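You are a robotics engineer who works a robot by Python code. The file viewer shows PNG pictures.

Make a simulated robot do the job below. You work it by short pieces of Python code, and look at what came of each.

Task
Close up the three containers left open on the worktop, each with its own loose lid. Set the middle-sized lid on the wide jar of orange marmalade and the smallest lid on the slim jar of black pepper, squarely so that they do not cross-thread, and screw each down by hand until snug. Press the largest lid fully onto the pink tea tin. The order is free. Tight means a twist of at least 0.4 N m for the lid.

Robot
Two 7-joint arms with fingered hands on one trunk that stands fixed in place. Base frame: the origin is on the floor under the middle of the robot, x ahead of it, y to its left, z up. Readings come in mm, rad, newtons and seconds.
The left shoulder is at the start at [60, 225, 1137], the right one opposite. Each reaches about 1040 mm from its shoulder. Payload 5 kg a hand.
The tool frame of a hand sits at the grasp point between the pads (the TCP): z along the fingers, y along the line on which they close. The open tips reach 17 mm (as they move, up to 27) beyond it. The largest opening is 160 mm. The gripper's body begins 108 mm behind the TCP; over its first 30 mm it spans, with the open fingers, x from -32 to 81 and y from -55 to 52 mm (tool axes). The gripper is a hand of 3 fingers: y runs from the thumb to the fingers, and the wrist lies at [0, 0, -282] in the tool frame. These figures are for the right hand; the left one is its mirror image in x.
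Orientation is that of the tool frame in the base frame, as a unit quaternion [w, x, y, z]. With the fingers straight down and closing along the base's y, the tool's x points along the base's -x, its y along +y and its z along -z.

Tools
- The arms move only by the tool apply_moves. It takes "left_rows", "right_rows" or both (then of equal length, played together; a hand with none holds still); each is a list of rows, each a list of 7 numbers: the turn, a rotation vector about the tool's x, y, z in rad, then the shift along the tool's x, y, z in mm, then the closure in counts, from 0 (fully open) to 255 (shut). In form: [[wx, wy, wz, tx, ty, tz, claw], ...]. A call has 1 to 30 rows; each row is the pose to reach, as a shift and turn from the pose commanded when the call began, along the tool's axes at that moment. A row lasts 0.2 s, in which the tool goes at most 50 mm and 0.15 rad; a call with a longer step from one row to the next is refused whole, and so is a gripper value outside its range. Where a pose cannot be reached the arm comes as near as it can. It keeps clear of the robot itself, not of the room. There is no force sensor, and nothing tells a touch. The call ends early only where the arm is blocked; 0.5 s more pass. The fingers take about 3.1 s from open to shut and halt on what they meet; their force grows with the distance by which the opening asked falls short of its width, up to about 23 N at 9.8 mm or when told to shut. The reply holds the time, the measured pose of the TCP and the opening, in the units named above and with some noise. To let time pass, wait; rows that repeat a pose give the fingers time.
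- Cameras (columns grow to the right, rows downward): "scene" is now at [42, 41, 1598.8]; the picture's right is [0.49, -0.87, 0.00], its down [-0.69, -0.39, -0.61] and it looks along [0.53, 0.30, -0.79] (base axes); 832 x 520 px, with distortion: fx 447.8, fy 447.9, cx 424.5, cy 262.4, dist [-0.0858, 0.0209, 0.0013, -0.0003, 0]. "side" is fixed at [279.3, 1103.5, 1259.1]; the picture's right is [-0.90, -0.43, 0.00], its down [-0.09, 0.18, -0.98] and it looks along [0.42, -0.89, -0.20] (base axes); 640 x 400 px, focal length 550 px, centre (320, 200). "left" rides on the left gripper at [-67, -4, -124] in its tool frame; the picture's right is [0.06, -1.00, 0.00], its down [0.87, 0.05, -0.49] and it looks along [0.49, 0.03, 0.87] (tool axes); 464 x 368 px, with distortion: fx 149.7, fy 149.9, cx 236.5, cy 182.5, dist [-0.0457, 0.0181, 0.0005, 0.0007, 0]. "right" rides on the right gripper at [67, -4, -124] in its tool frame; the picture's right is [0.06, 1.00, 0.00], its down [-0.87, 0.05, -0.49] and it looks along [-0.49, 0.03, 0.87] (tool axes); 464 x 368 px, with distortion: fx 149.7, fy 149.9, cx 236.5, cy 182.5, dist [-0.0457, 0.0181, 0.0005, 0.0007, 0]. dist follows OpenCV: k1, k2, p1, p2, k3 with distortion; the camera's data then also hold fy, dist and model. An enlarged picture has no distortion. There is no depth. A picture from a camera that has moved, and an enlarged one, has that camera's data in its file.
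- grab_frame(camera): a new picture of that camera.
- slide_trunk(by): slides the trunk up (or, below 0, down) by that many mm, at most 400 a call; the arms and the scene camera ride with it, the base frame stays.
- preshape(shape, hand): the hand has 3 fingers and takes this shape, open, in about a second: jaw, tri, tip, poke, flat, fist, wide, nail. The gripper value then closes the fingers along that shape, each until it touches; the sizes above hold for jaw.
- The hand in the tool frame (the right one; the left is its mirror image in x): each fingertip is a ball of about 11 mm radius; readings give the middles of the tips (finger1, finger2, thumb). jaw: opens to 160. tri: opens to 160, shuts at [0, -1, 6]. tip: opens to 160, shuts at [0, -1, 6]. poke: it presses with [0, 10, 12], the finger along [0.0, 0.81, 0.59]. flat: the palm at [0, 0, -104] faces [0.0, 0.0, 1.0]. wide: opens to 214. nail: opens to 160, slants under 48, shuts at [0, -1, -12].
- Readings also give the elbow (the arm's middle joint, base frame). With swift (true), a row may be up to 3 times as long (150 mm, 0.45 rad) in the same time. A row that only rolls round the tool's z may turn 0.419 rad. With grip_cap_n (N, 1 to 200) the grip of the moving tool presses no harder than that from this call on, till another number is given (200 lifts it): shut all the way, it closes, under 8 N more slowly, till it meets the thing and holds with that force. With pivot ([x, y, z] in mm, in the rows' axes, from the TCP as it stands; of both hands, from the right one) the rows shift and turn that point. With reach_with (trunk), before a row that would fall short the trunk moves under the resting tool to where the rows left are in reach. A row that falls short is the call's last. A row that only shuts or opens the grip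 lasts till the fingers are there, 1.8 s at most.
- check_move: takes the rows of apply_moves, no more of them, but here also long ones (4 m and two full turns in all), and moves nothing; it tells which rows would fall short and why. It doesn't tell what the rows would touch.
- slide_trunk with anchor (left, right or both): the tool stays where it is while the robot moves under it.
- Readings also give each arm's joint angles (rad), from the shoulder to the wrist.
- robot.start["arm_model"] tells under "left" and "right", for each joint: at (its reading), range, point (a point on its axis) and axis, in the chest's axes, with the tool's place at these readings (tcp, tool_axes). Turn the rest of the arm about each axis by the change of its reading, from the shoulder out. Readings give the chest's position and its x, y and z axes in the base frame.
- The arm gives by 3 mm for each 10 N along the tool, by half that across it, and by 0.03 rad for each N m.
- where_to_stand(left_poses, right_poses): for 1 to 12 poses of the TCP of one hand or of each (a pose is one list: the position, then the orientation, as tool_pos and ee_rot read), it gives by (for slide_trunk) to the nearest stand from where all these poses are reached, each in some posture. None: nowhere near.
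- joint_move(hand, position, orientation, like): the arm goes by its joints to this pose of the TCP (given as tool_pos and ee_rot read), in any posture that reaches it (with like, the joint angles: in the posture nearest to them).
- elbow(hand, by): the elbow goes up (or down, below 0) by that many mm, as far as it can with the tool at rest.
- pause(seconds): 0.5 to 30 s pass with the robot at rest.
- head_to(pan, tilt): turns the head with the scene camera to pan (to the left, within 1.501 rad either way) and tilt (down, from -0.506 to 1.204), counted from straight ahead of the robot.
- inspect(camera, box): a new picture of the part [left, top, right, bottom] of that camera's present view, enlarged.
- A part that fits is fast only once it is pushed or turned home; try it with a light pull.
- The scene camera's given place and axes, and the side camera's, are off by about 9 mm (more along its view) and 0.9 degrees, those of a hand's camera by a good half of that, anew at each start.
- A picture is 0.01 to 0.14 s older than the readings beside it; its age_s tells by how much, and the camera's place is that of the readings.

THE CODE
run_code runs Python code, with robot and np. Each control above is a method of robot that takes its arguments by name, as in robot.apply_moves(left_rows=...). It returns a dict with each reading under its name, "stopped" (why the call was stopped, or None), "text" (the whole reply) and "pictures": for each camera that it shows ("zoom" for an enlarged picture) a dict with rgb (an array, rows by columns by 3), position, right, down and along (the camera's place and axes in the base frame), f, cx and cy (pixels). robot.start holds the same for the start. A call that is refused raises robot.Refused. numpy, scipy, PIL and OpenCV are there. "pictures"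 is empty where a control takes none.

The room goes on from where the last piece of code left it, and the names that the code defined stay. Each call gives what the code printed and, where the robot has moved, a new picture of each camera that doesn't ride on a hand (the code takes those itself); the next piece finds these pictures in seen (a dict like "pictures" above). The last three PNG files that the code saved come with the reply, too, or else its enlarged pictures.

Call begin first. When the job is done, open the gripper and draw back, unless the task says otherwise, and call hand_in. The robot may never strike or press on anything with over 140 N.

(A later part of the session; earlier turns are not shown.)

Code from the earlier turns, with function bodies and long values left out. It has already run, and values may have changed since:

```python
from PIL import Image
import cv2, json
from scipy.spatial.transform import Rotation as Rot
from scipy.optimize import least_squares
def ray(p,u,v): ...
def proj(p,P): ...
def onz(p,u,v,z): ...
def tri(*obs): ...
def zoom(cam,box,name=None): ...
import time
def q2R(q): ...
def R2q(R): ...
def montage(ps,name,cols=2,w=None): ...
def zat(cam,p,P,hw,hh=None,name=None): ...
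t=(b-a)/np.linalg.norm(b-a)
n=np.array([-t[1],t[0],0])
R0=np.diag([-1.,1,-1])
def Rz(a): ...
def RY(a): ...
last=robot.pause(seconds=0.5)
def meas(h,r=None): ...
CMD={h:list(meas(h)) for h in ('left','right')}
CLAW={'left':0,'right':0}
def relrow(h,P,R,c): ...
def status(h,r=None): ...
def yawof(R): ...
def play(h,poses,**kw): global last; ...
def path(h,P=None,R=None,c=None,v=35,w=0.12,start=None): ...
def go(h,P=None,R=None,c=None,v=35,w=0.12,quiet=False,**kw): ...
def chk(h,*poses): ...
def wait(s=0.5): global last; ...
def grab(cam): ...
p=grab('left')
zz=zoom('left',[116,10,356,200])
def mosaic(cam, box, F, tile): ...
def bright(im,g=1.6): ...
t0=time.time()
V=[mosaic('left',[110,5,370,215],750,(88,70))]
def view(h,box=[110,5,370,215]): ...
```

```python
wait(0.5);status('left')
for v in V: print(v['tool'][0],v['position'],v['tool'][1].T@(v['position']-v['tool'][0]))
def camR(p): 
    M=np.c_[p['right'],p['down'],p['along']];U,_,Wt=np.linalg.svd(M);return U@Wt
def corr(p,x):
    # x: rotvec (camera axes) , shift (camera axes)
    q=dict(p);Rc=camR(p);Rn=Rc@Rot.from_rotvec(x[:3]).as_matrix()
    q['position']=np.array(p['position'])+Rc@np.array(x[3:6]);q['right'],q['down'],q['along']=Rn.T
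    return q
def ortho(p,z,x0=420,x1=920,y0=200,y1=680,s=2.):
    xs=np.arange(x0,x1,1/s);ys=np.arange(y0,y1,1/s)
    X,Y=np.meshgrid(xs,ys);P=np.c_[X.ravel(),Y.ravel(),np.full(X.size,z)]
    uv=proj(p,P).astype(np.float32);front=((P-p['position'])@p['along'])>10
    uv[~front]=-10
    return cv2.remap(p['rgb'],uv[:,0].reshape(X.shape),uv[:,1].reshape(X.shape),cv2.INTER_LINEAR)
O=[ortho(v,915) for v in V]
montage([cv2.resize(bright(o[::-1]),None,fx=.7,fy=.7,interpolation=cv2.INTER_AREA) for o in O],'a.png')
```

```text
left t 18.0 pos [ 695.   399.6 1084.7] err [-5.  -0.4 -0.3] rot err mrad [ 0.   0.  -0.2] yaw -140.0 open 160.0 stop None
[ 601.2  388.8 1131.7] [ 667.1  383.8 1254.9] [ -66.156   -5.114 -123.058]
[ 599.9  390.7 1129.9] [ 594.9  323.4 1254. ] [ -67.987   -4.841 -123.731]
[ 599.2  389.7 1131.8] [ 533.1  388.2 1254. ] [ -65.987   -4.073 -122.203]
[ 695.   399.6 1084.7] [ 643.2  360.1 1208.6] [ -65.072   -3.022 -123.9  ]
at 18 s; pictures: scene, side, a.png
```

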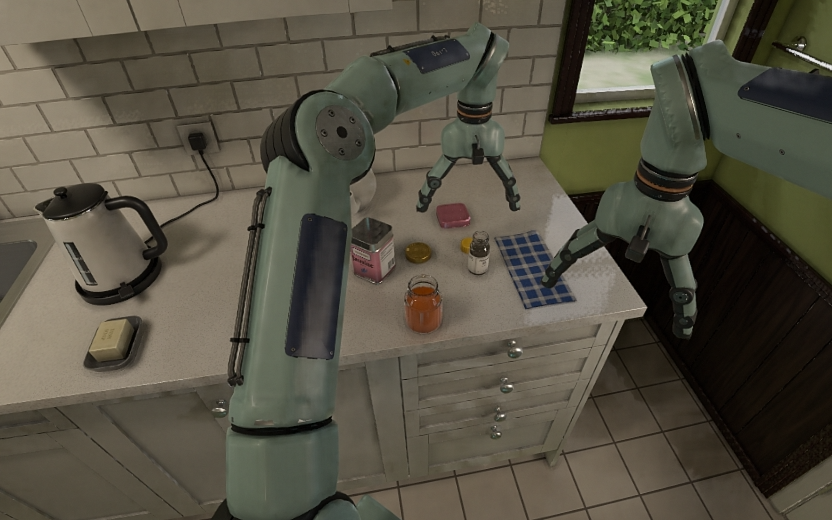

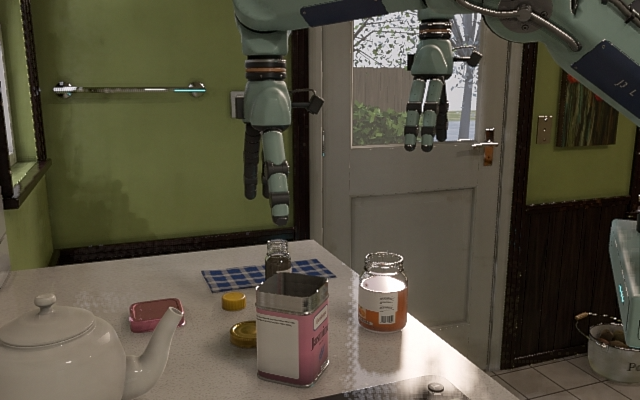

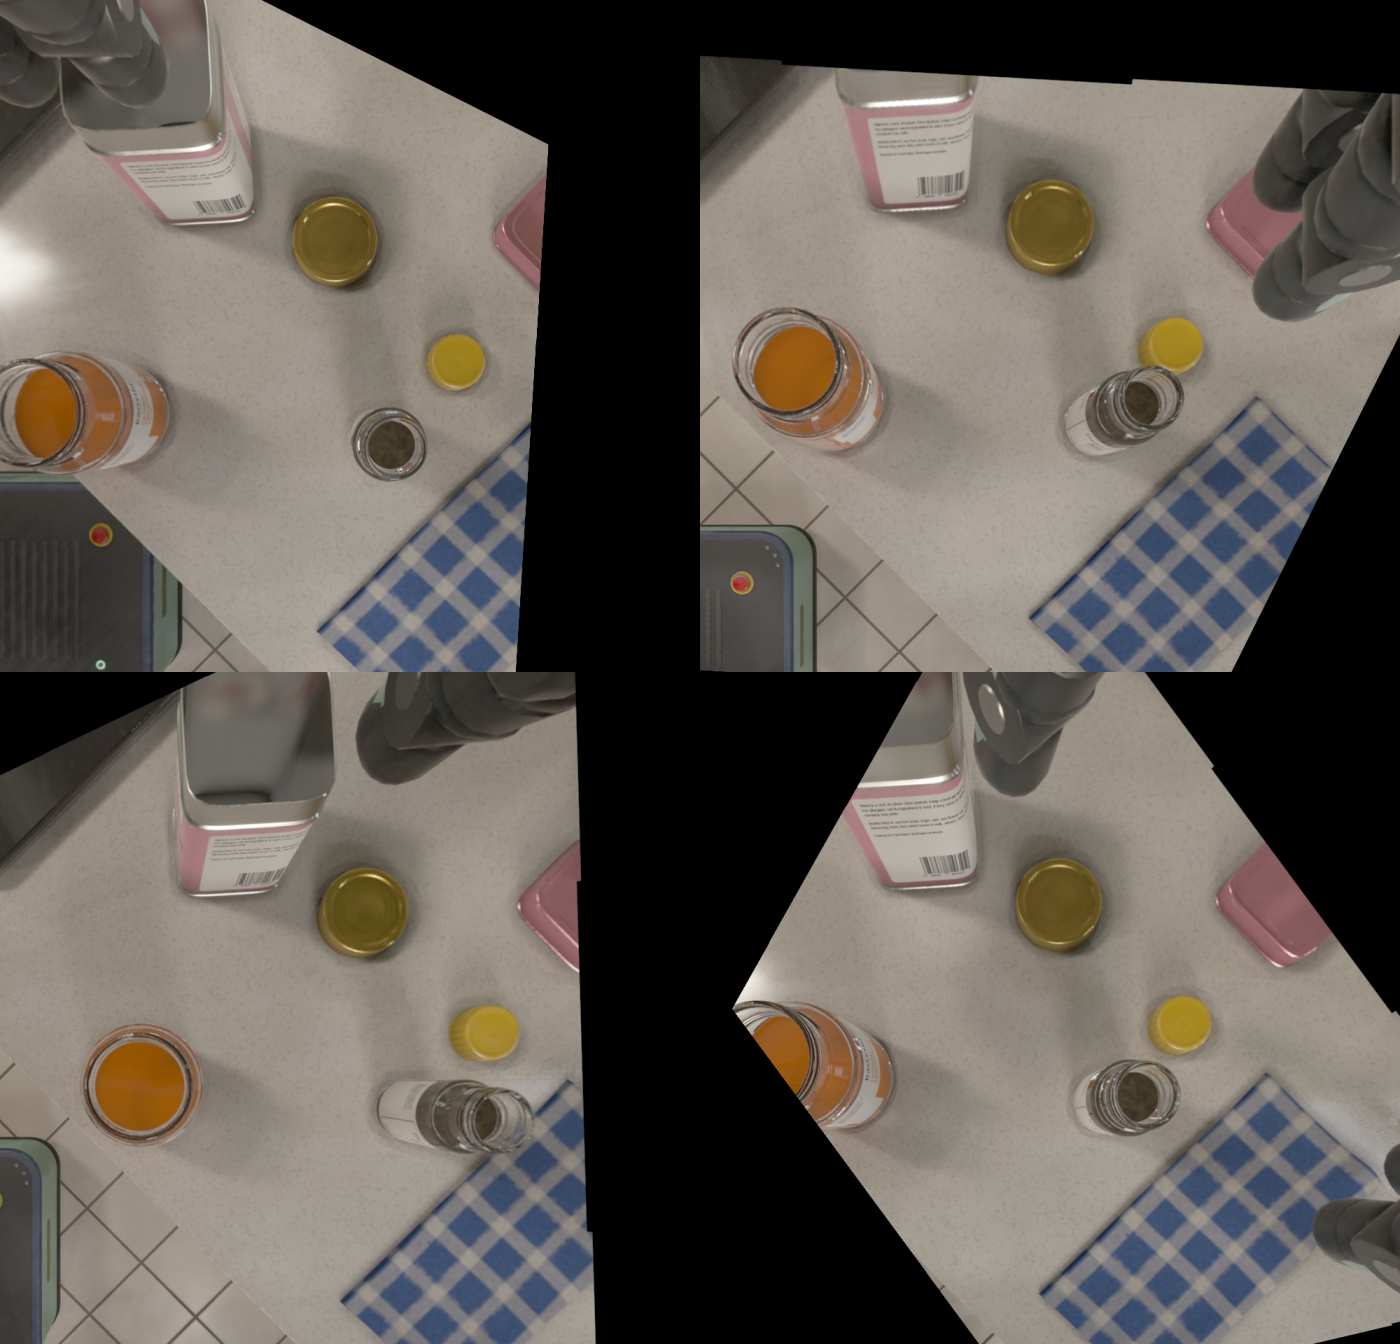

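```python
def hp(o):
    g=cv2.cvtColor(o,cv2.COLOR_RGB2GRAY).astype(np.float32)
    h=cv2.GaussianBlur(g,(0,0),1.2)-cv2.GaussianBlur(g,(0,0),5)
    hsv=cv2.cvtColor(cv2.GaussianBlur(o,(0,0),2),cv2.COLOR_RGB2HSV)
    bad=(hsv[...,1]>65)|(g<45)|(np.abs(h)>9)
    bad=cv2.dilate(bad.astype(np.uint8),np.ones((9,9),np.uint8))>0
    h[bad]=0
    return h,bad
def match(pa,pb,z,srch=40,half=36,step=36,thr=0.45,reg=(420,920,200,680)):
    x0,x1,y0,y1=reg
    (a,ba),(b,bb)=hp(ortho(pa,z,*reg)),hp(ortho(pb,z,*reg));out=[]
    m=half+srch
    for y in range(m,a.shape[0]-m,step):
        for x in range(m,a.shape[1]-m,step):
            if ba[y-half:y+half+1,x-half:x+half+1].mean()>0.05 or bb[y-half:y+half+1,x-half:x+half+1].mean()>0.3: continue
            c=cv2.matchTemplate(b[y-m:y+m+1,x-m:x+m+1],a[y-half:y+half+1,x-half:x+half+1],cv2.TM_CCOEFF_NORMED)
            j,i=np.unravel_index(np.argmax(c),c.shape)
            if c[j,i]<thr or min(i,j)<1 or max(i,j)>=2*srch: continue
            di=0.5*(c[j,i-1]-c[j,i+1])/(c[j,i-1]-2*c[j,i]+c[j,i+1]);dj=0.5*(c[j-1,i]-c[j+1,i])/(c[j-1,i]-2*c[j,i]+c[j+1,i])
            A=np.array([x0+x/2,y0+y/2,z]);B=A+np.array([(i+di-srch)/2,(j+dj-srch)/2,0])
            out.append(np.r_[proj(pa,A)[0],proj(pb,B)[0],B[:2]-A[:2],c[j,i]])
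    return np.array(out).reshape(-1,7)
def onzv(p,uv,z):
    d=np.c_[(uv[:,0]-p['cx'])/p['f'],(uv[:,1]-p['cy'])/p['f'],np.ones(len(uv))]@np.array([p['right'],p['down'],p['along']])
    return p['position']+d*((z-p['position'][2])/d[:,2])[:,None]
MM={}
for i in range(len(V)):
    for j in range(i+1,len(V)):
        m=match(V[i],V[j],915);MM[i,j]=m
        print(i,j,len(m),np.median(m[:,4:],axis=0) if len(m) else '',m[:,4:6].std(0) if len(m) else '')
def fit(V,MM,sp=0.7,sr=0.002,x0=None):
    N=len(V)
    def cams(x): return [corr(corr(v,x[:6]),x[7+6*k:13+6*k]) for k,v in enumerate(V)]
    def res(x):
        C=cams(x);r=[]
        for (i,j),m in MM.items():
            if len(m): r.append(((onzv(C[i],m[:,:2],x[6])-onzv(C[j],m[:,2:4],x[6]))[:,:2]/0.5).ravel())
        r=np.concatenate(r); r=np.sign(r)*np.sqrt(np.log1p(r*r))
        return np.r_[r,x[:3]/0.01,x[3:6]/5,(x[7:].reshape(-1,6)/np.array([sr]*3+[sp]*3)).ravel()]
    if x0 is None: x0=np.zeros(7+6*N);x0[6]=915
    s=least_squares(res,x0,x_scale=np.r_[[.003]*3,[1]*4,([.003]*3+[1]*3)*N])
    cov=np.linalg.inv(s.jac.T@s.jac)
    return s.x,cams(s.x),np.sqrt(np.diag(cov)),s
x,C,sd,s=fit(V,MM)
print(x[:7],sd[:7]);print(x[7:].reshape(-1,6)*[1000,1000,1000,1,1,1]);print(np.median(np.abs(s.fun))*0.5)
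```

```text
0 1 143 [8.598 8.756 0.944] [0.253 0.432]
0 2 135 [16.426  0.915  0.938] [0.285 0.369]
0 3 124 [16.014  5.443  0.943] [0.293 0.462]
1 2 156 [ 7.809 -7.859  0.933] [0.21  0.389]
1 3 143 [ 7.5   -3.444  0.943] [0.389 0.471]
2 3 138 [-0.262  4.42   0.938] [0.348 0.234]
[  0.006  -0.002   0.      0.149  -6.504  -3.638 908.395] [0.001 0.003 0.006 0.561 2.51  4.367 5.719]
[[-0.044 -0.655 -0.407  0.062 -0.336  0.379]
 [ 0.95   0.88   0.125 -0.071  0.07   0.082]
 [-0.433  0.631  0.046 -0.08   0.103 -0.391]
 [-0.239 -0.938  0.239  0.092  0.035 -0.141]]
0.016997490648255224
at 18 s; pictures: none, as the robot has not moved
```

```python
def tilt(R,az,ang):
    # lean so that the fingers point toward azimuth az (deg) by ang (deg)
    a=np.radians(az);ax=np.array([np.sin(a),-np.cos(a),0])
    return Rot.from_rotvec(ax*np.radians(ang)).as_matrix()@R
print(tilt(R0,0,20)[:,2])
go('left',[810,470,1080],tilt(RY(-140),25,28));V.append(view('left'))
go('left',[620,470,1130],tilt(RY(-100),130,25));V.append(view('left'))
go('left',[620,440,1120],tilt(RY(-45),30,25));V.append(view('left'))
go('left',[560,480,1100],RY(0));V.append(view('left'))
print(last['left_joint angles'],last['left_elbow'])
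montage([cv2.resize(bright(v['rgb']),None,fx=.6,fy=.6,interpolation=cv2.INTER_AREA) for v in V[4:]],'a.png')
```

```text
[ 0.342  0.    -0.94 ]
left t 19.6 pos [ 810.8  469.  1079.1] err [ 0.8 -1.  -0.9] rot err mrad [-1.6  3.7  0.2] yaw -138.1 open 160.0 stop None
left t 22.0 pos [ 615.2  470.4 1127.8] err [-4.8  0.4 -2.2] rot err mrad [-3.1 -7.5 -1.6] yaw -102.7 open 160.0 stop None
left t 25.2 pos [ 620.1  439.5 1120.1] err [ 0.1 -0.5  0.1] rot err mrad [-0.3 -7.   0.3] yaw -46.4 open 160.0 stop None
left t 27.7 pos [ 560.5  478.1 1099.5] err [ 0.5 -1.9 -0.5] rot err mrad [-2. -6.  4.] yaw 0.2 open 160.0 stop None
[0.461, 0.346, 0.218, 1.478, -0.866, 1.491, 1.002] [218.5, 413.6, 1458.8]
at 28 s; pictures: scene, side, a.png
```

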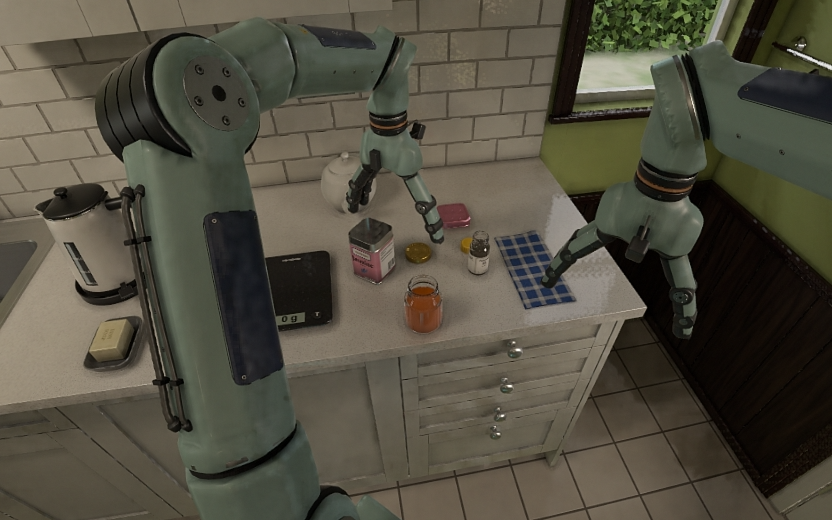

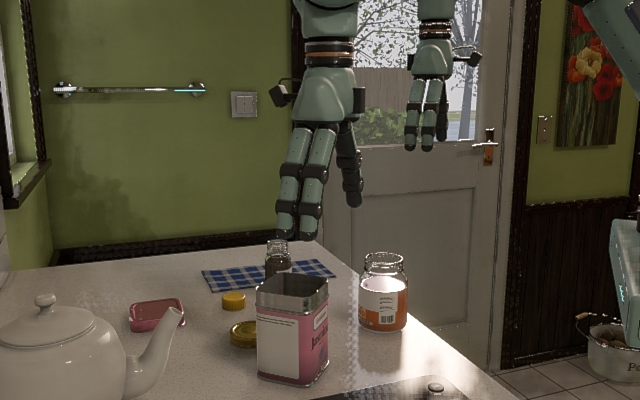

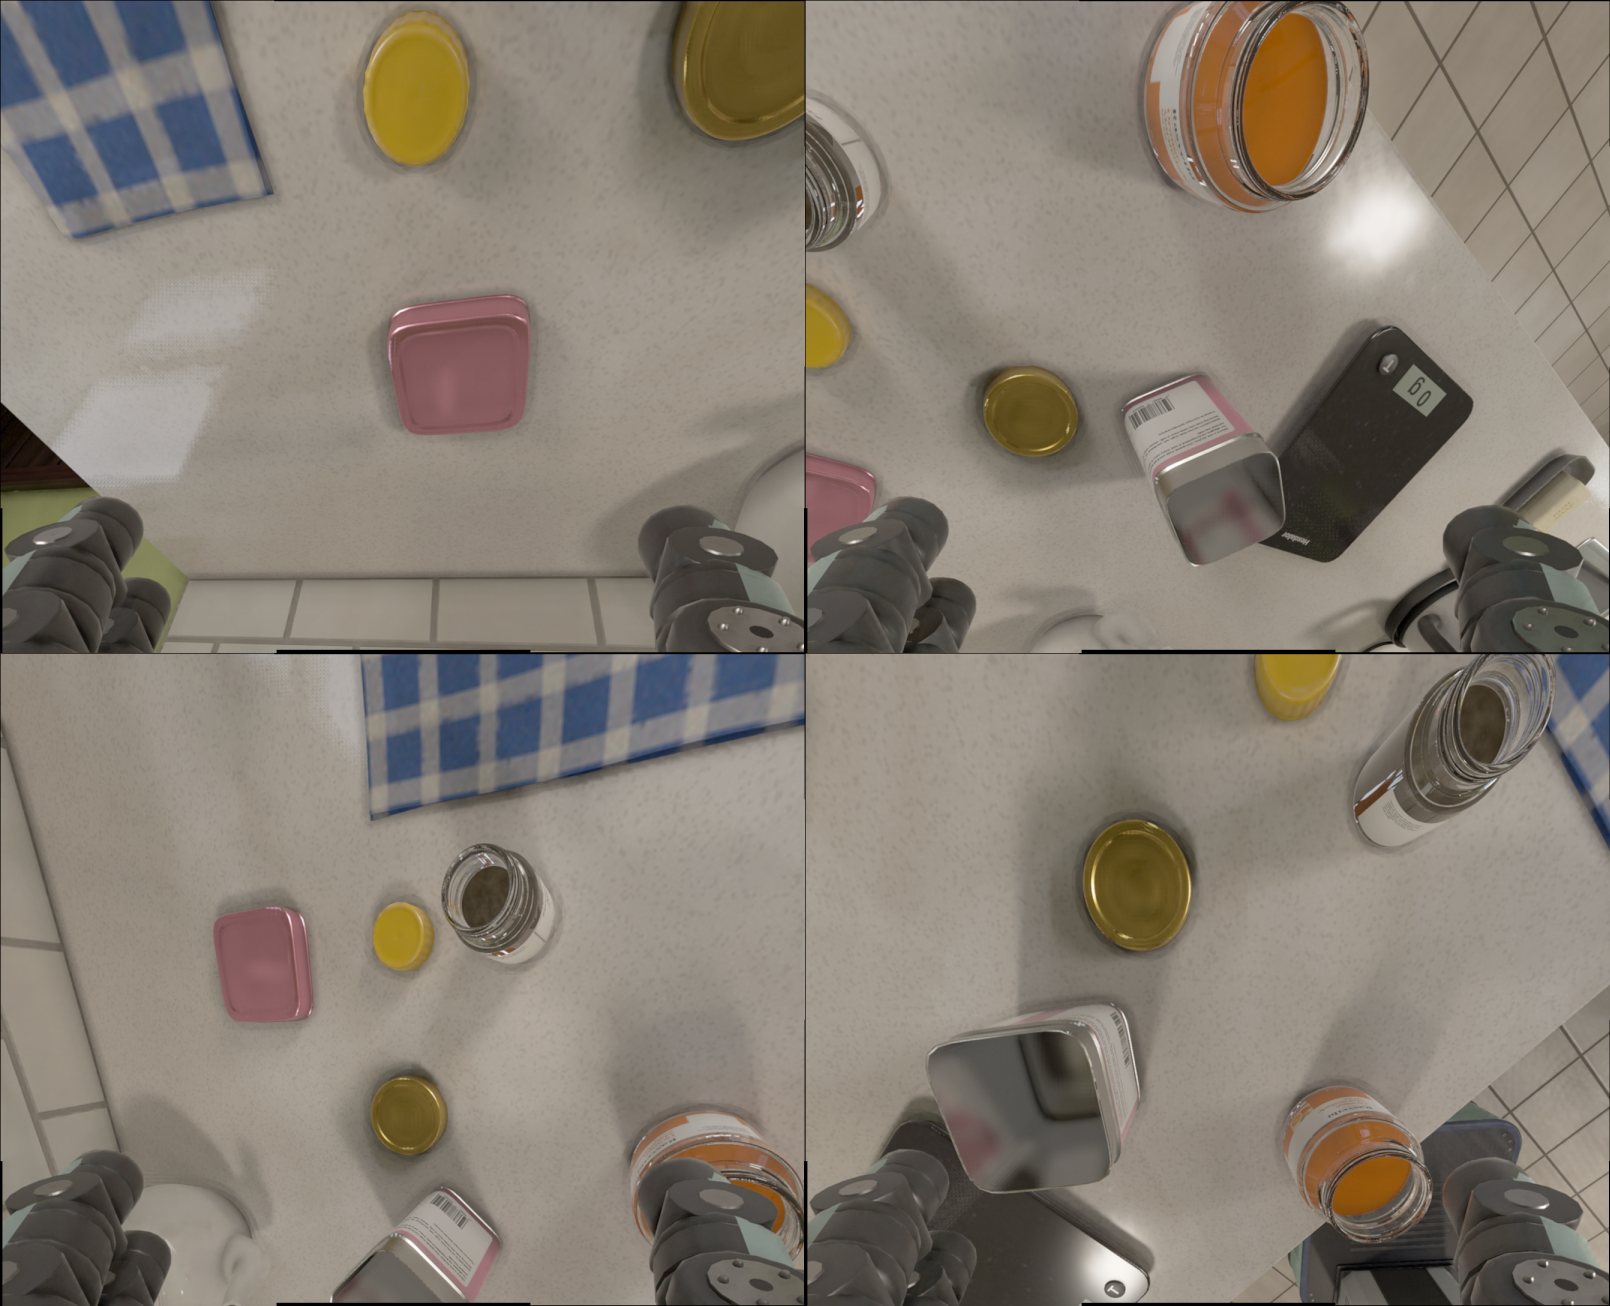

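```python
def matchall(V,x,z,srch=20,thr=0.7):
    Cc=[corr(v,x[:6]) for v in V];MM={}
    for i in range(len(V)):
        for j in range(i+1,len(V)):
            m=match(Cc[i],Cc[j],z,srch=srch,step=60,thr=thr,reg=(420,960,200,700));MM[i,j]=m
    return MM
MM=matchall(V,x,x[6]);print({k:len(m) for k,m in MM.items()})
x,C,sd,s=fit(V,MM)
print(x[:3]*1000,x[3:7],sd[:7]);print(x[7:].reshape(-1,6)*[1000,1000,1000,1,1,1]);print(np.median(np.abs(s.fun))*0.5)
```

```text
{(0, 1): 57, (0, 2): 56, (0, 3): 55, (0, 4): 11, (0, 5): 47, (0, 6): 56, (0, 7): 56, (1, 2): 61, (1, 3): 55, (1, 4): 17, (1, 5): 40, (1, 6): 54, (1, 7): 51, (2, 3): 53, (2, 4): 11, (2, 5): 40, (2, 6): 49, (2, 7): 52, (3, 4): 20, (3, 5): 40, (3, 6): 60, (3, 7): 47, (4, 5): 12, (4, 6): 45, (4, 7): 8, (5, 6): 47, (5, 7): 48, (6, 7): 55}
[ 6.053 -2.703  0.474] [  0.508  -7.021  -1.175 908.638] [0.001 0.001 0.002 0.313 0.651 0.931 1.821]
[[-0.235 -0.264  0.141 -0.366 -0.86   0.262]
 [ 1.069  1.01   0.579 -0.693  0.003  0.189]
 [-0.597  0.474  0.371 -0.219  0.216 -0.176]
 [-0.002 -0.855  0.574 -0.034 -0.235 -0.572]
 [ 0.258  0.15   0.05   0.225  0.129  0.473]
 [-0.949  0.331 -0.895  0.724 -0.088 -1.167]
 [ 0.631 -0.498  0.131  0.209  0.598  0.788]
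 [ 0.066 -0.457 -0.931  0.164  0.1    0.182]]
0.01956425536931391
at 28 s; pictures: none, as the robot has not moved
```

```python
XL=x[:6].copy();ZT=x[6];CV=C
def circ(c,r,z,n=72):
    a=np.linspace(0,2*np.pi,n,endpoint=False);return np.c_[c[0]+r*np.cos(a),c[1]+r*np.sin(a),np.full(n,z)]
def rsq(c,a,b,rc,yaw,z,n=8):
    pts=[]
    for k,(sx,sy) in enumerate([(1,1),(-1,1),(-1,-1),(1,-1)]):
        for t_ in np.linspace(0,np.pi/2,n): pts.append([sx*(a-rc)+rc*np.cos(t_+k*np.pi/2),sy*(b-rc)+rc*np.sin(t_+k*np.pi/2)])
    pts=np.array(pts);o=[]
    for i in range(len(pts)):
        p_,q_=pts[i],pts[(i+1)%len(pts)];m=max(1,int(np.linalg.norm(q_-p_)/3))
        o+= [p_+(q_-p_)*k/m for k in range(m)]
    o=np.array(o)@Rz(yaw)[:2,:2].T+np.array(c[:2]);return np.c_[o,np.full(len(o),z)]
def otile(p,c,z,hw,s,curves=(),grid=True,g=1.6):
    im=bright(ortho(p,z,c[0]-hw,c[0]+hw,c[1]-hw,c[1]+hw,s),g)[:int(2*hw*s),:int(2*hw*s)][::-1].copy()
    H=im.shape[0]
    def px(P):
        P=np.atleast_2d(P);o=p['position'];Q=o+(P-o)*((z-o[2])/(P[:,2]-o[2]))[:,None]
        return np.c_[(Q[:,0]-c[0]+hw)*s,H-1-(Q[:,1]-c[1]+hw)*s]
    if grid:
        for k in range(-int(hw//10),int(hw//10)+1):
            u=int(round((k*10+hw)*s));col=(255,0,0) if k==0 else (0,0,255)
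            cv2.line(im,(u,0),(u,8),col,1);cv2.line(im,(0,H-1-u),(8,H-1-u),col,1);cv2.line(im,(u,H-9),(u,H),col,1);cv2.line(im,(H-9,H-1-u),(H,H-1-u),col,1)
    for k,cu in enumerate(curves):
        for u,v in px(cu): cv2.circle(im,(int(round(u*8)),int(round(v*8))),7,[(0,255,0),(0,255,255),(255,0,255),(255,0,0)][k%4],-1,cv2.LINE_AA,3)
    return im
def edgefit(views,curvef,x0,steps,sig=(2.5,1.2)):
    from scipy.optimize import minimize
    from scipy.ndimage import map_coordinates
    x0=np.array(x0,float);steps=np.array(steps,float)
    for sg in sig:
        G=[]
        for v in views:
            im=cv2.GaussianBlur(v['rgb'].astype(np.float32),(0,0),sg)
            G.append(np.sqrt(np.sqrt((cv2.Sobel(im,-1,1,0)**2+cv2.Sobel(im,-1,0,1)**2).sum(2))))
        def f(y):
            cu=curvef(x0+y*steps);return -sum(map_coordinates(g,proj(v,cu)[:,::-1].T,order=1).mean() for v,g in zip(views,G))
        N=len(x0);o=minimize(f,np.zeros(N),method='Nelder-Mead',options=dict(initial_simplex=np.r_[np.zeros((1,N)),np.eye(N)],xatol=.01,fatol=1e-4,maxiter=2000))
        x0=x0+o.x*steps
    return x0
print('marm',tri((C[0],679,969),(C[1],551/.6,431/.6),(C[2],(1194-805)/.6,268/.6),(C[5],(1303-805)/.6,100/.6),(C[7],(1375-805)/.6,(1194-653)/.6)))
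print('pep',tri((C[0],712,376),(C[1],203/.6,421/.6),(C[2],(1160-805)/.6,600/.6),(C[3],329/.6,(1098-653)/.6),(C[6],477/.6,(888-653)/.6)))
print('yel',tri((C[0],529,232),(C[1],196/.6,471/.6),(C[3],369/.6,(1171-653)/.6),(C[4],414/.6,95/.6),(C[6],399/.6,(936-653)/.6)))
print('gold',tri((C[0],350,535),(C[1],321/.6,561/.6),(C[3],545/.6,(1144-653)/.6),(C[5],(1030-805)/.6,414/.6),(C[6],406/.6,(1116-653)/.6),(C[7],(1137-805)/.6,(884-653)/.6)))
print('pink',tri((C[4],461/.6,376/.6),(C[6],257/.6,(965-653)/.6)))
print('tin',tri((C[5],(1224-805)/.6,506/.6),(C[7],(1020-805)/.6,(1112-653)/.6)))
```

```text
marm (array([ 512.836,  384.061, 1003.906]), [0.3, 0.2, 1.0, 1.8, 1.4])
pep (array([ 701.705,  366.426, 1005.311]), [0.6, 0.8, 0.3, 0.9, 0.8])
yel (array([753.335, 420.134, 923.031]), [1.4, 1.3, 0.4, 1.1, 0.3])
gold (array([669.101, 504.954, 920.036]), [0.8, 1.6, 1.6, 1.6, 0.4, 1.6])
pink (array([812.491, 496.316, 953.697]), [0.5, 0.5])
tin (array([ 572.249,  565.477, 1005.684]), [0.0, 0.0])
at 28 s; pictures: none, as the robot has not moved
```

```python
cf=lambda y:circ(y[:2],y[3],y[2])
marm=edgefit([C[i] for i in (0,1,2,5,7)],cf,[512.8,384,1004,26],[.5,.5,.5,.5]);print(marm)
pep=edgefit([C[i] for i in (0,1,2,3,6)],cf,[701.7,366.4,1005.3,16],[.5,.5,.5,.5]);print(pep)
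rows=[]
for o,ids,hw,s_ in ((marm,(0,1,2,5,7),42,4),(pep,(0,1,2,3,6),28,6)):
    rows+=[otile(C[i],o[:2],o[2],hw,s_,[cf(o)[::2]]) for i in ids]
rows+=[otile(C[i],[753,420],925,28,6,[circ([753,420],18,925,24),circ([753,420],18.5,ZT,24)]) for i in (0,1,2,4,6)]
rows+=[otile(C[i],[669,505],922,42,4,[circ([669,505],29,922,24),circ([669,505],29,ZT,24)]) for i in (0,1,2,6,7)]
montage(rows,'a.png',cols=5)
```

```text
[ 512.993  384.609 1005.511   25.418]
[ 701.417  366.631 1007.687   16.266]
at 28 s; pictures: a.png
```

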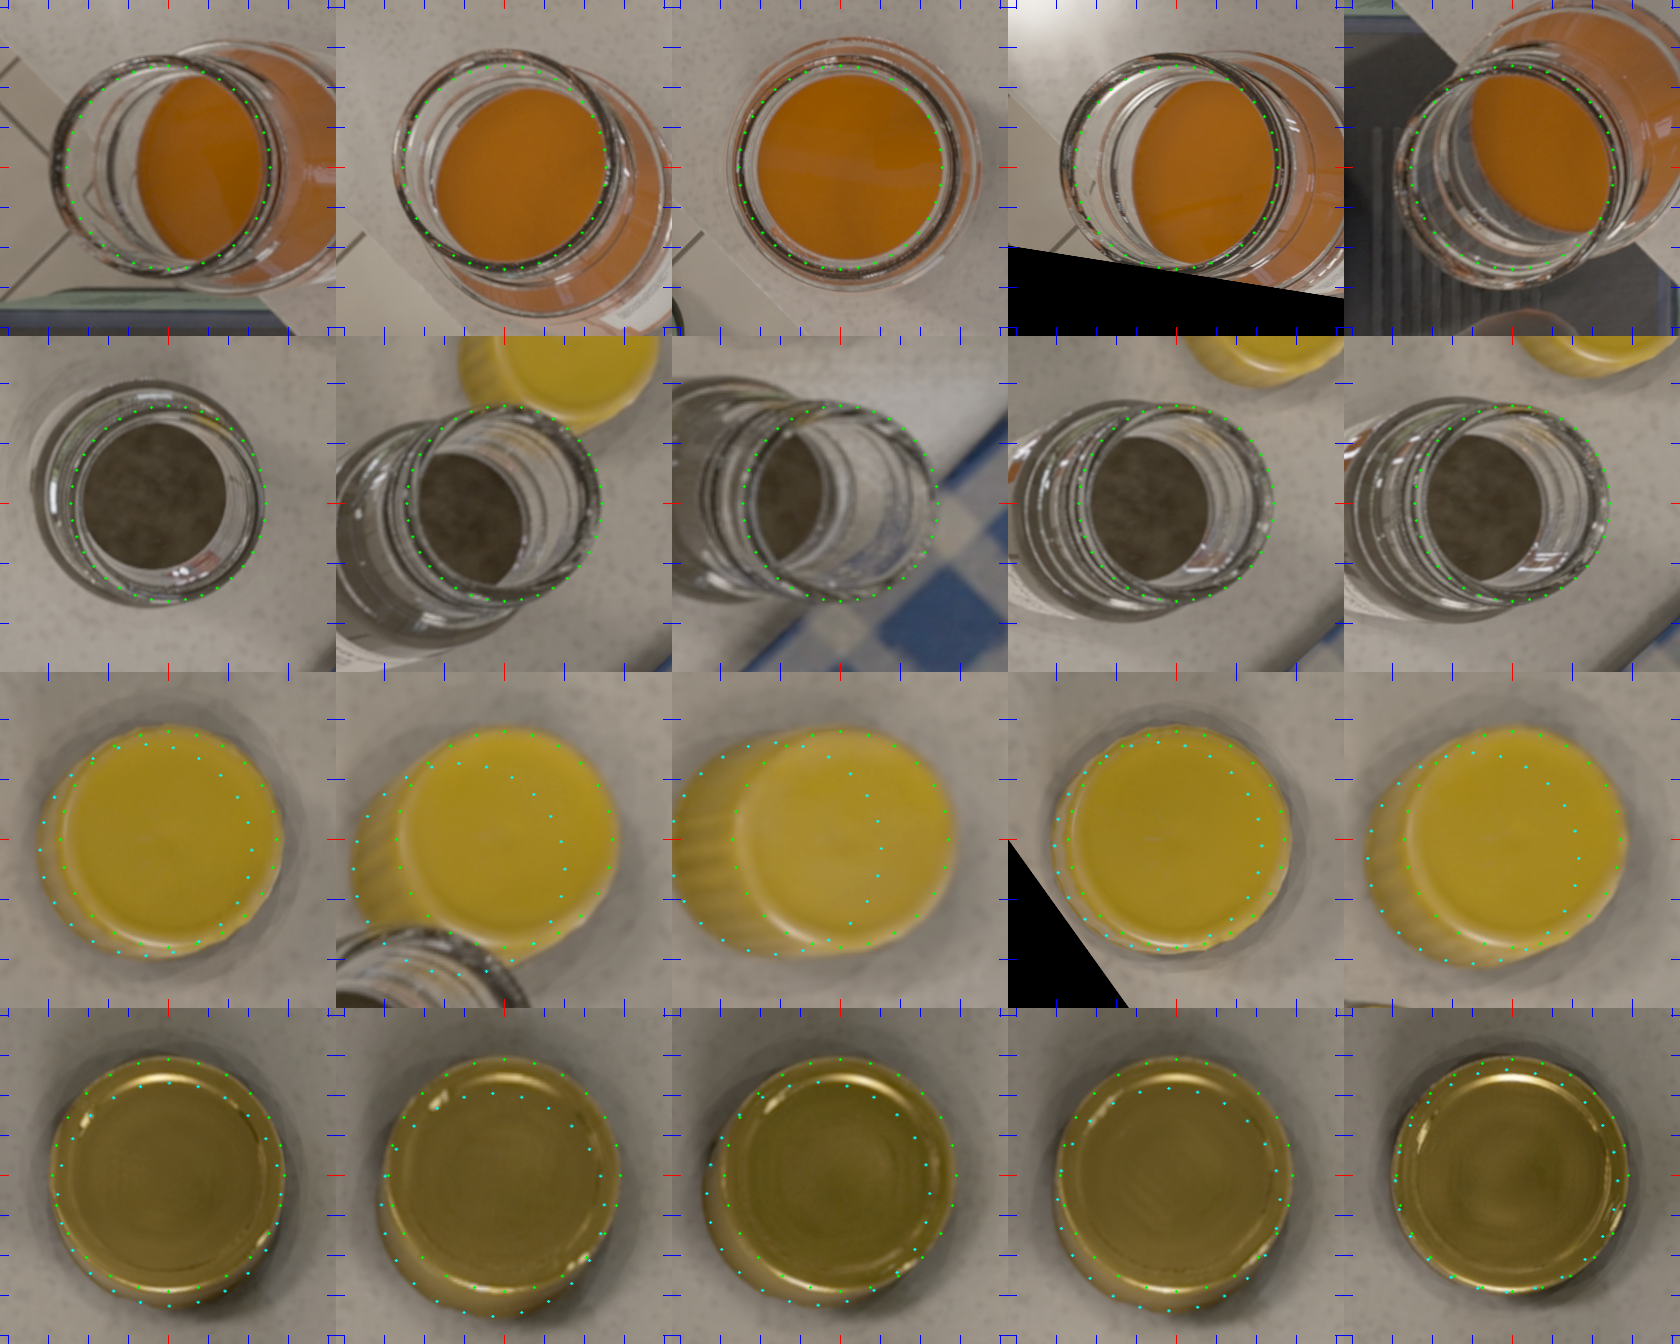

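```python
marm=edgefit([C[i] for i in (0,1,2,5,7)],cf,[512.6,384.4,1009,27],[.3,.3,.3,.3],sig=(1.2,));print(marm)
sf=lambda y:rsq(y[:2],y[3],y[4],y[5],y[6],y[2])
rows=[otile(C[i],marm[:2],marm[2],50,4,[cf(marm)[::2]]) for i in (0,1,2,7)]
rows+=[otile(C[i],[572,556],1020,50,4) for i in (0,2,5,7)]
rows+=[otile(C[i],[830,510],928,66,3) for i in (3,4,6,2)]
montage(rows,'a.png',cols=4)
```

```text
[ 513.927  383.939 1011.857   26.093]
at 28 s; pictures: a.png
```

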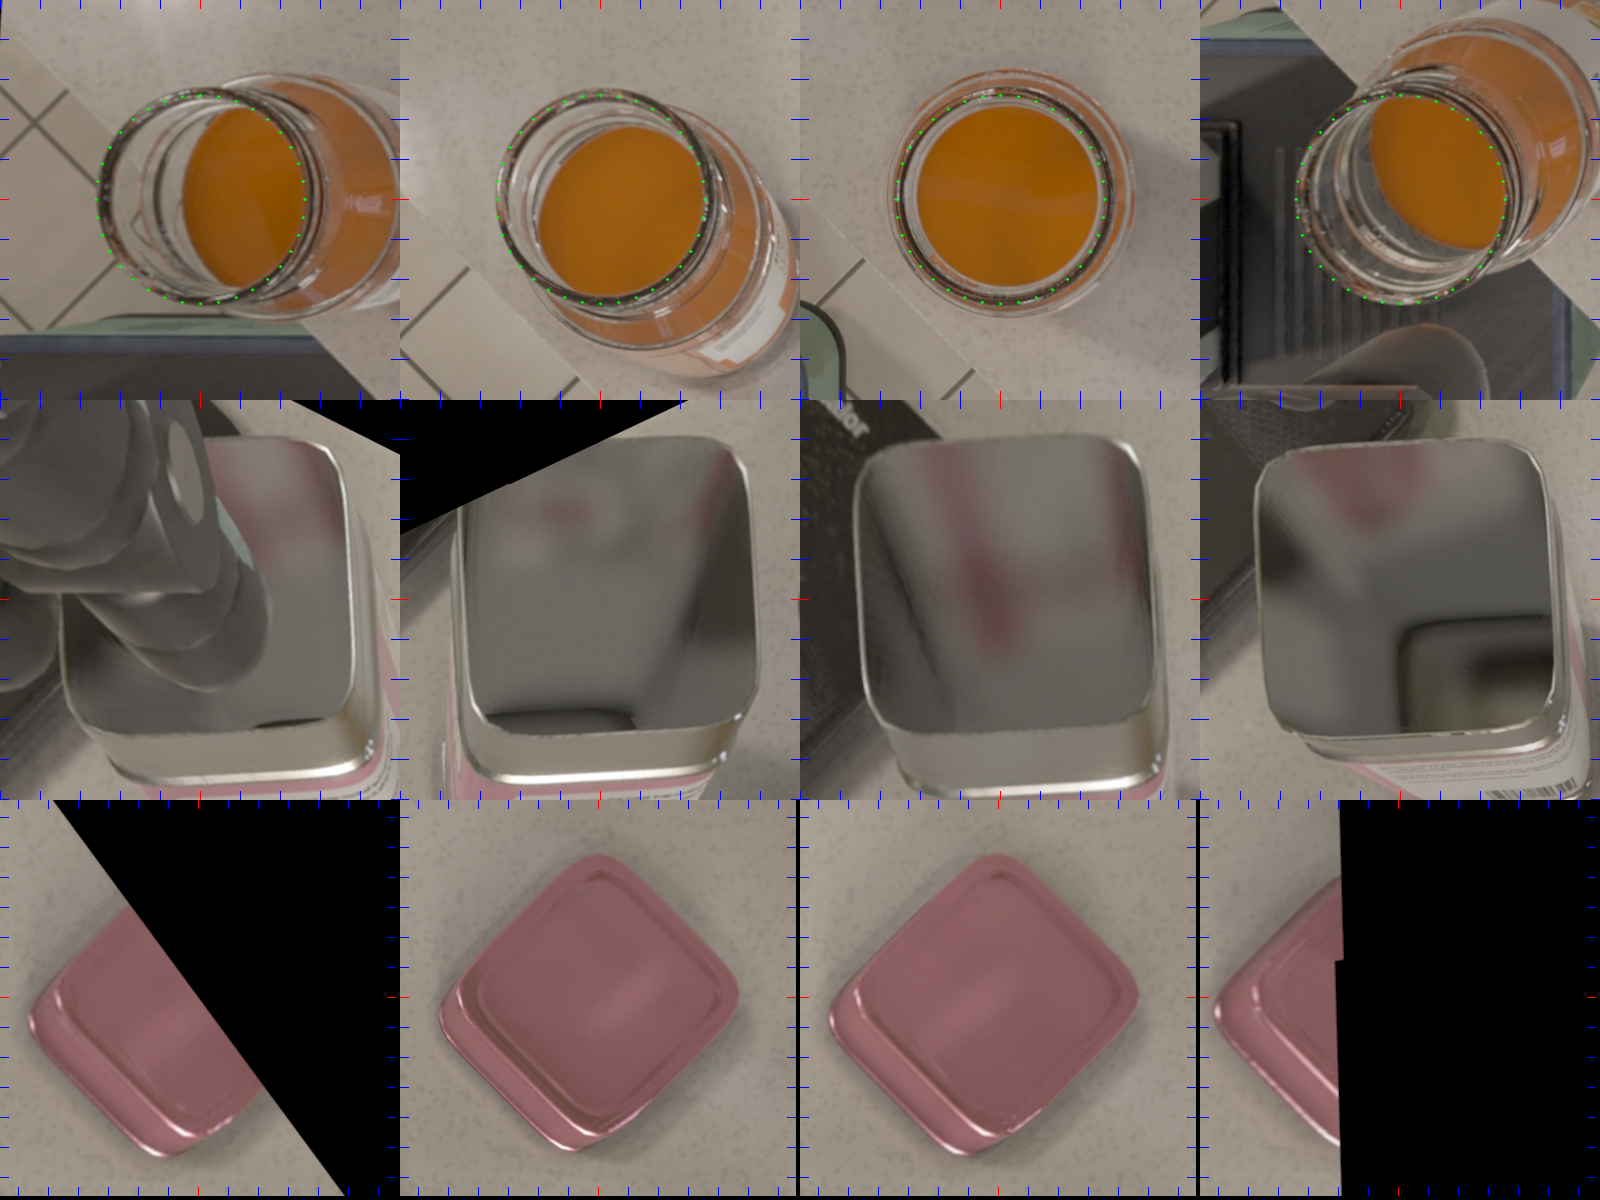

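```python
tin=edgefit([C[i] for i in (5,7)]+[C[2]],lambda y:rsq(y[:2],y[3],y[3],y[4],y[5],y[2]),[573.3,559,1020,36.5,12,3],[.4,.4,.4,.3,1,.5],sig=(1.5,1.0));print(tin)
go('left',[470,470,1130],RY(0))
wait(0.5)
SD=mosaic('side',[110,230,470,400],2400,(128,80))
SC=mosaic('scene',[320,180,560,360],2200,(144,90))
Image.fromarray(bright(SD['rgb'])).save('a.png');Image.fromarray(bright(SC['rgb'])).save('b.png')
print(SD['rgb'].shape,SC['rgb'].shape)
```

```text
[ 573.194  558.321 1021.656   36.316   15.864    3.021]
left t 29.5 pos [ 471.8  467.8 1126.5] err [ 1.8 -2.2 -3.5] rot err mrad [-0. -6.  2.] yaw 0.1 open 160.0 stop None
(742, 1572, 3) (893, 1193, 3)
at 30 s; pictures: scene, side, a.png, b.png
```

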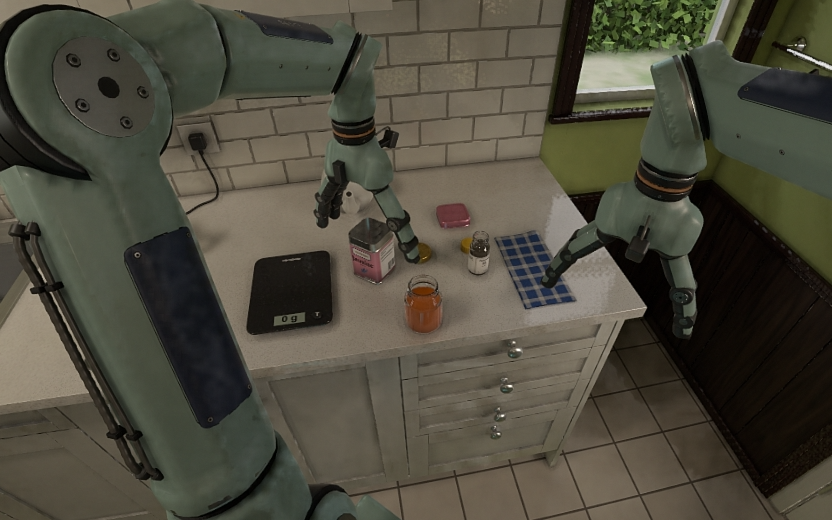

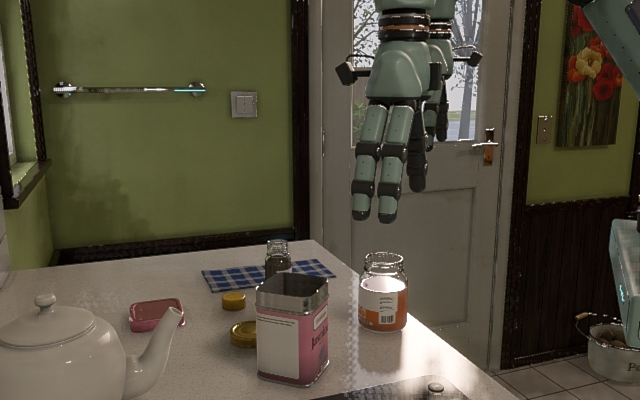

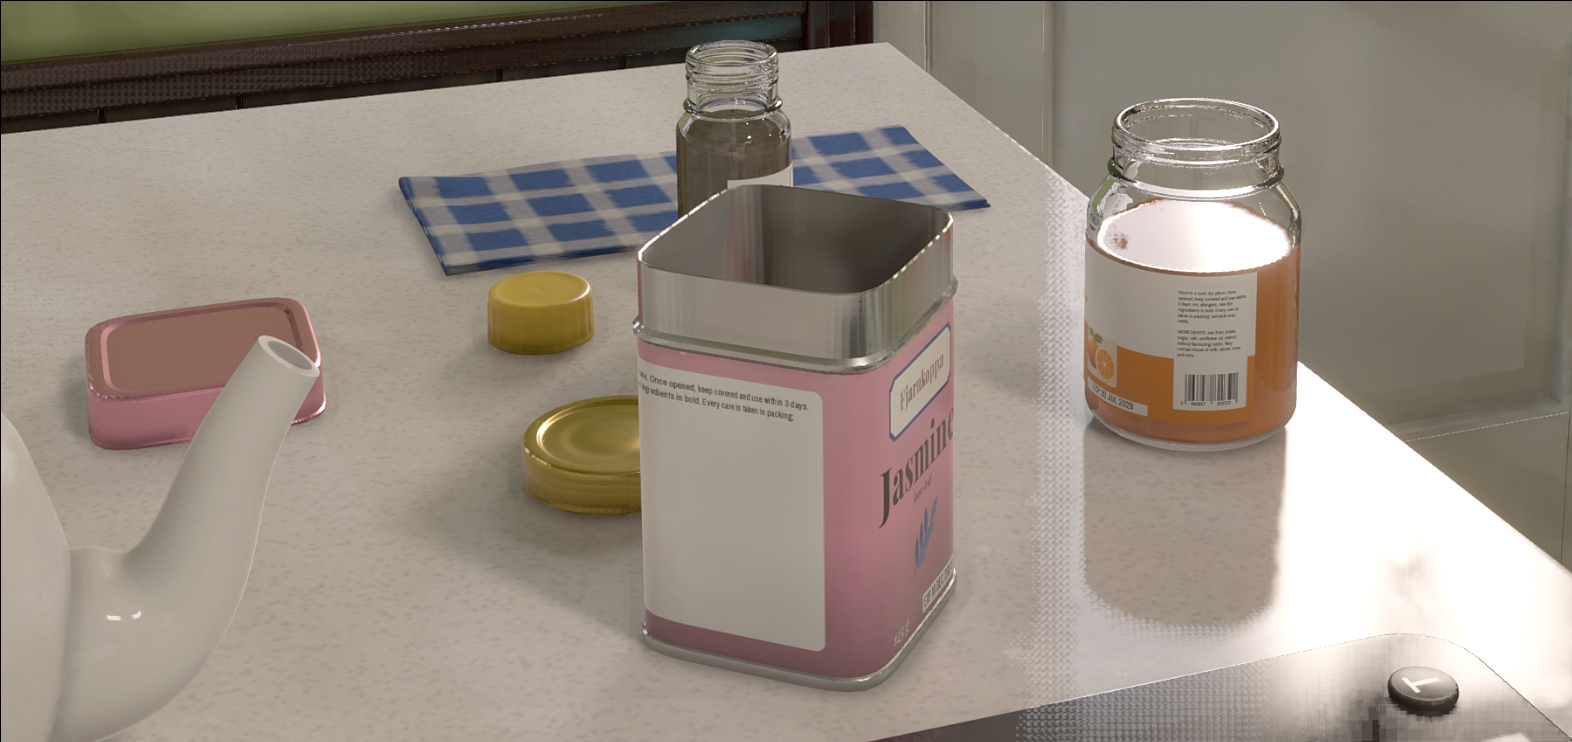

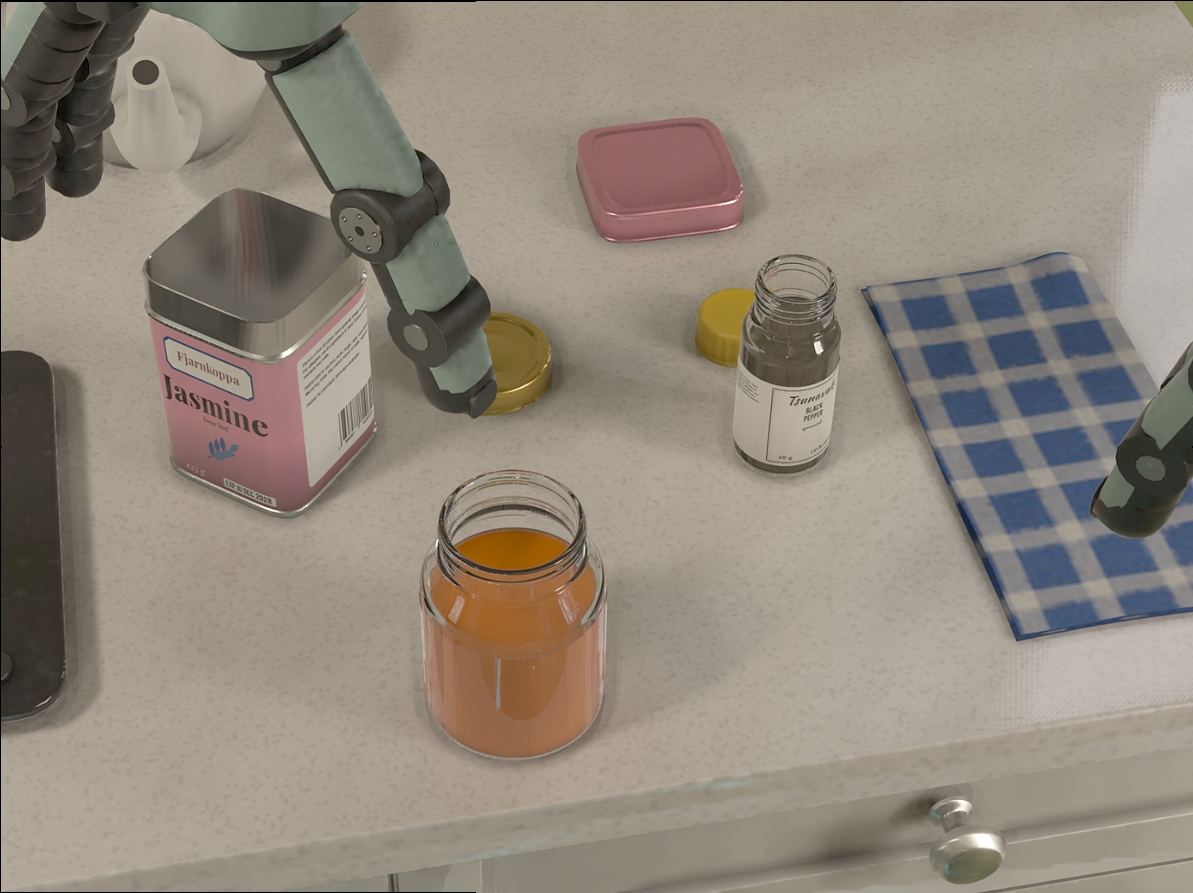

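```python
def locate(p,refs,x0=None,pts=(),srch=(40,12),thr=(0.45,0.6),half=36,step=40,prior=(0.016,9),reg=(420,960,200,700),verbose=True):
    xx=np.zeros(6) if x0 is None else np.array(x0,float)
    for sr,th in zip(srch,thr):
        pc=corr(p,xx);PW=[];UV=[]
        for c_ in refs:
            m=match(c_,pc,ZT,srch=sr,thr=th,half=half,step=step,reg=reg)
            if len(m): PW.append(onzv(c_,m[:,:2],ZT));UV.append(m[:,2:4])
        PW=np.vstack(PW);UV=np.vstack(UV)
        def res(y):
            q=corr(p,y);r=((onzv(q,UV,ZT)-PW)[:,:2]/0.5).ravel();r=np.sign(r)*np.sqrt(np.log1p(r*r))
            e=[(proj(q,P_)[0]-uv_)/1.0 for P_,uv_ in pts]
            return np.r_[r,y[:3]/prior[0],y[3:]/prior[1],np.ravel(e)]
        s_=least_squares(res,xx,x_scale=[.003]*3+[1]*3);xx=s_.x
        if verbose: print(len(PW),'med res',np.median(np.abs(s_.fun))*.5,xx[:3]*1000,xx[3:])
    return xx
XS=locate(SC,CV[:5]);SCc=corr(SC,XS)
pts=[((573.2,558.3,1021.7),(796,238)),((701.3,366.5,1008),(731,51)),((514.2,384.5,1011.5),(1196,119)),((753.3,420.1,926),(540,286))]
s0=least_squares(lambda y:np.r_[np.ravel([(proj(corr(SD,y),P_)[0]-uv_)/2 for P_,uv_ in pts]),y[:3]/.016,y[3:]/9],np.zeros(6),x_scale=[.003]*3+[1]*3);print(s0.x,s0.fun)
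XD=locate(SD,CV,x0=s0.x,srch=(24,12),thr=(.4,.5));SDc=corr(SD,XD)
def over(p,curves,g=1.6):
    im=bright(p['rgb'],g).copy()
    for k,cu in enumerate(curves):
        for u,v in proj(p,cu): cv2.circle(im,(int(round(u*8)),int(round(v*8))),8,[(0,255,0),(0,255,255),(255,0,255),(255,0,0)][k%4],-1,cv2.LINE_AA,3)
    return im
cur=[circ([514.2,384.5],26.5,1011.5,36),circ([701.3,366.5],16.2,1008,24),rsq(tin[:2],36.3,36.3,13,3,1021.7),rsq(tin[:2],37.5,37.5,13,3,1003),circ([753.3,420.1],19,926,24),circ([753.3,420.1],19,ZT,24),circ([668.7,505.3],29.7,922,36),circ([668.7,505.3],29.7,ZT,36),rsq([830,511],38,38,14,45,928),rsq([830,511],38,38,14,45,ZT),circ([514.2,384.5],35,ZT+6,36),circ([701.3,366.5],21,ZT+4,24)]
Image.fromarray(over(SDc,cur)).save('a.png');Image.fromarray(over(SCc,cur)).save('b.png')
```

```text
410 med res 0.035321885481871845 [-4.413 -6.05   7.145] [-0.89   2.851  6.655]
464 med res 0.026662516199512314 [-4.496 -6.143  7.142] [-0.8    2.764  6.624]
[ -0.009   0.006   0.007  -2.609  -1.539 -10.538] [-0.268 -0.191 -0.258 -0.348  0.445  0.274  0.096  0.282 -0.54   0.378  0.423 -0.29  -0.171 -1.171]
362 med res 0.025442028572043474 [-3.114 10.794  4.642] [ -6.949   2.288 -10.773]
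350 med res 0.020989939322484042 [-3.096 10.789  4.665] [ -6.945   2.313 -10.753]
at 30 s; pictures: a.png, b.png
```

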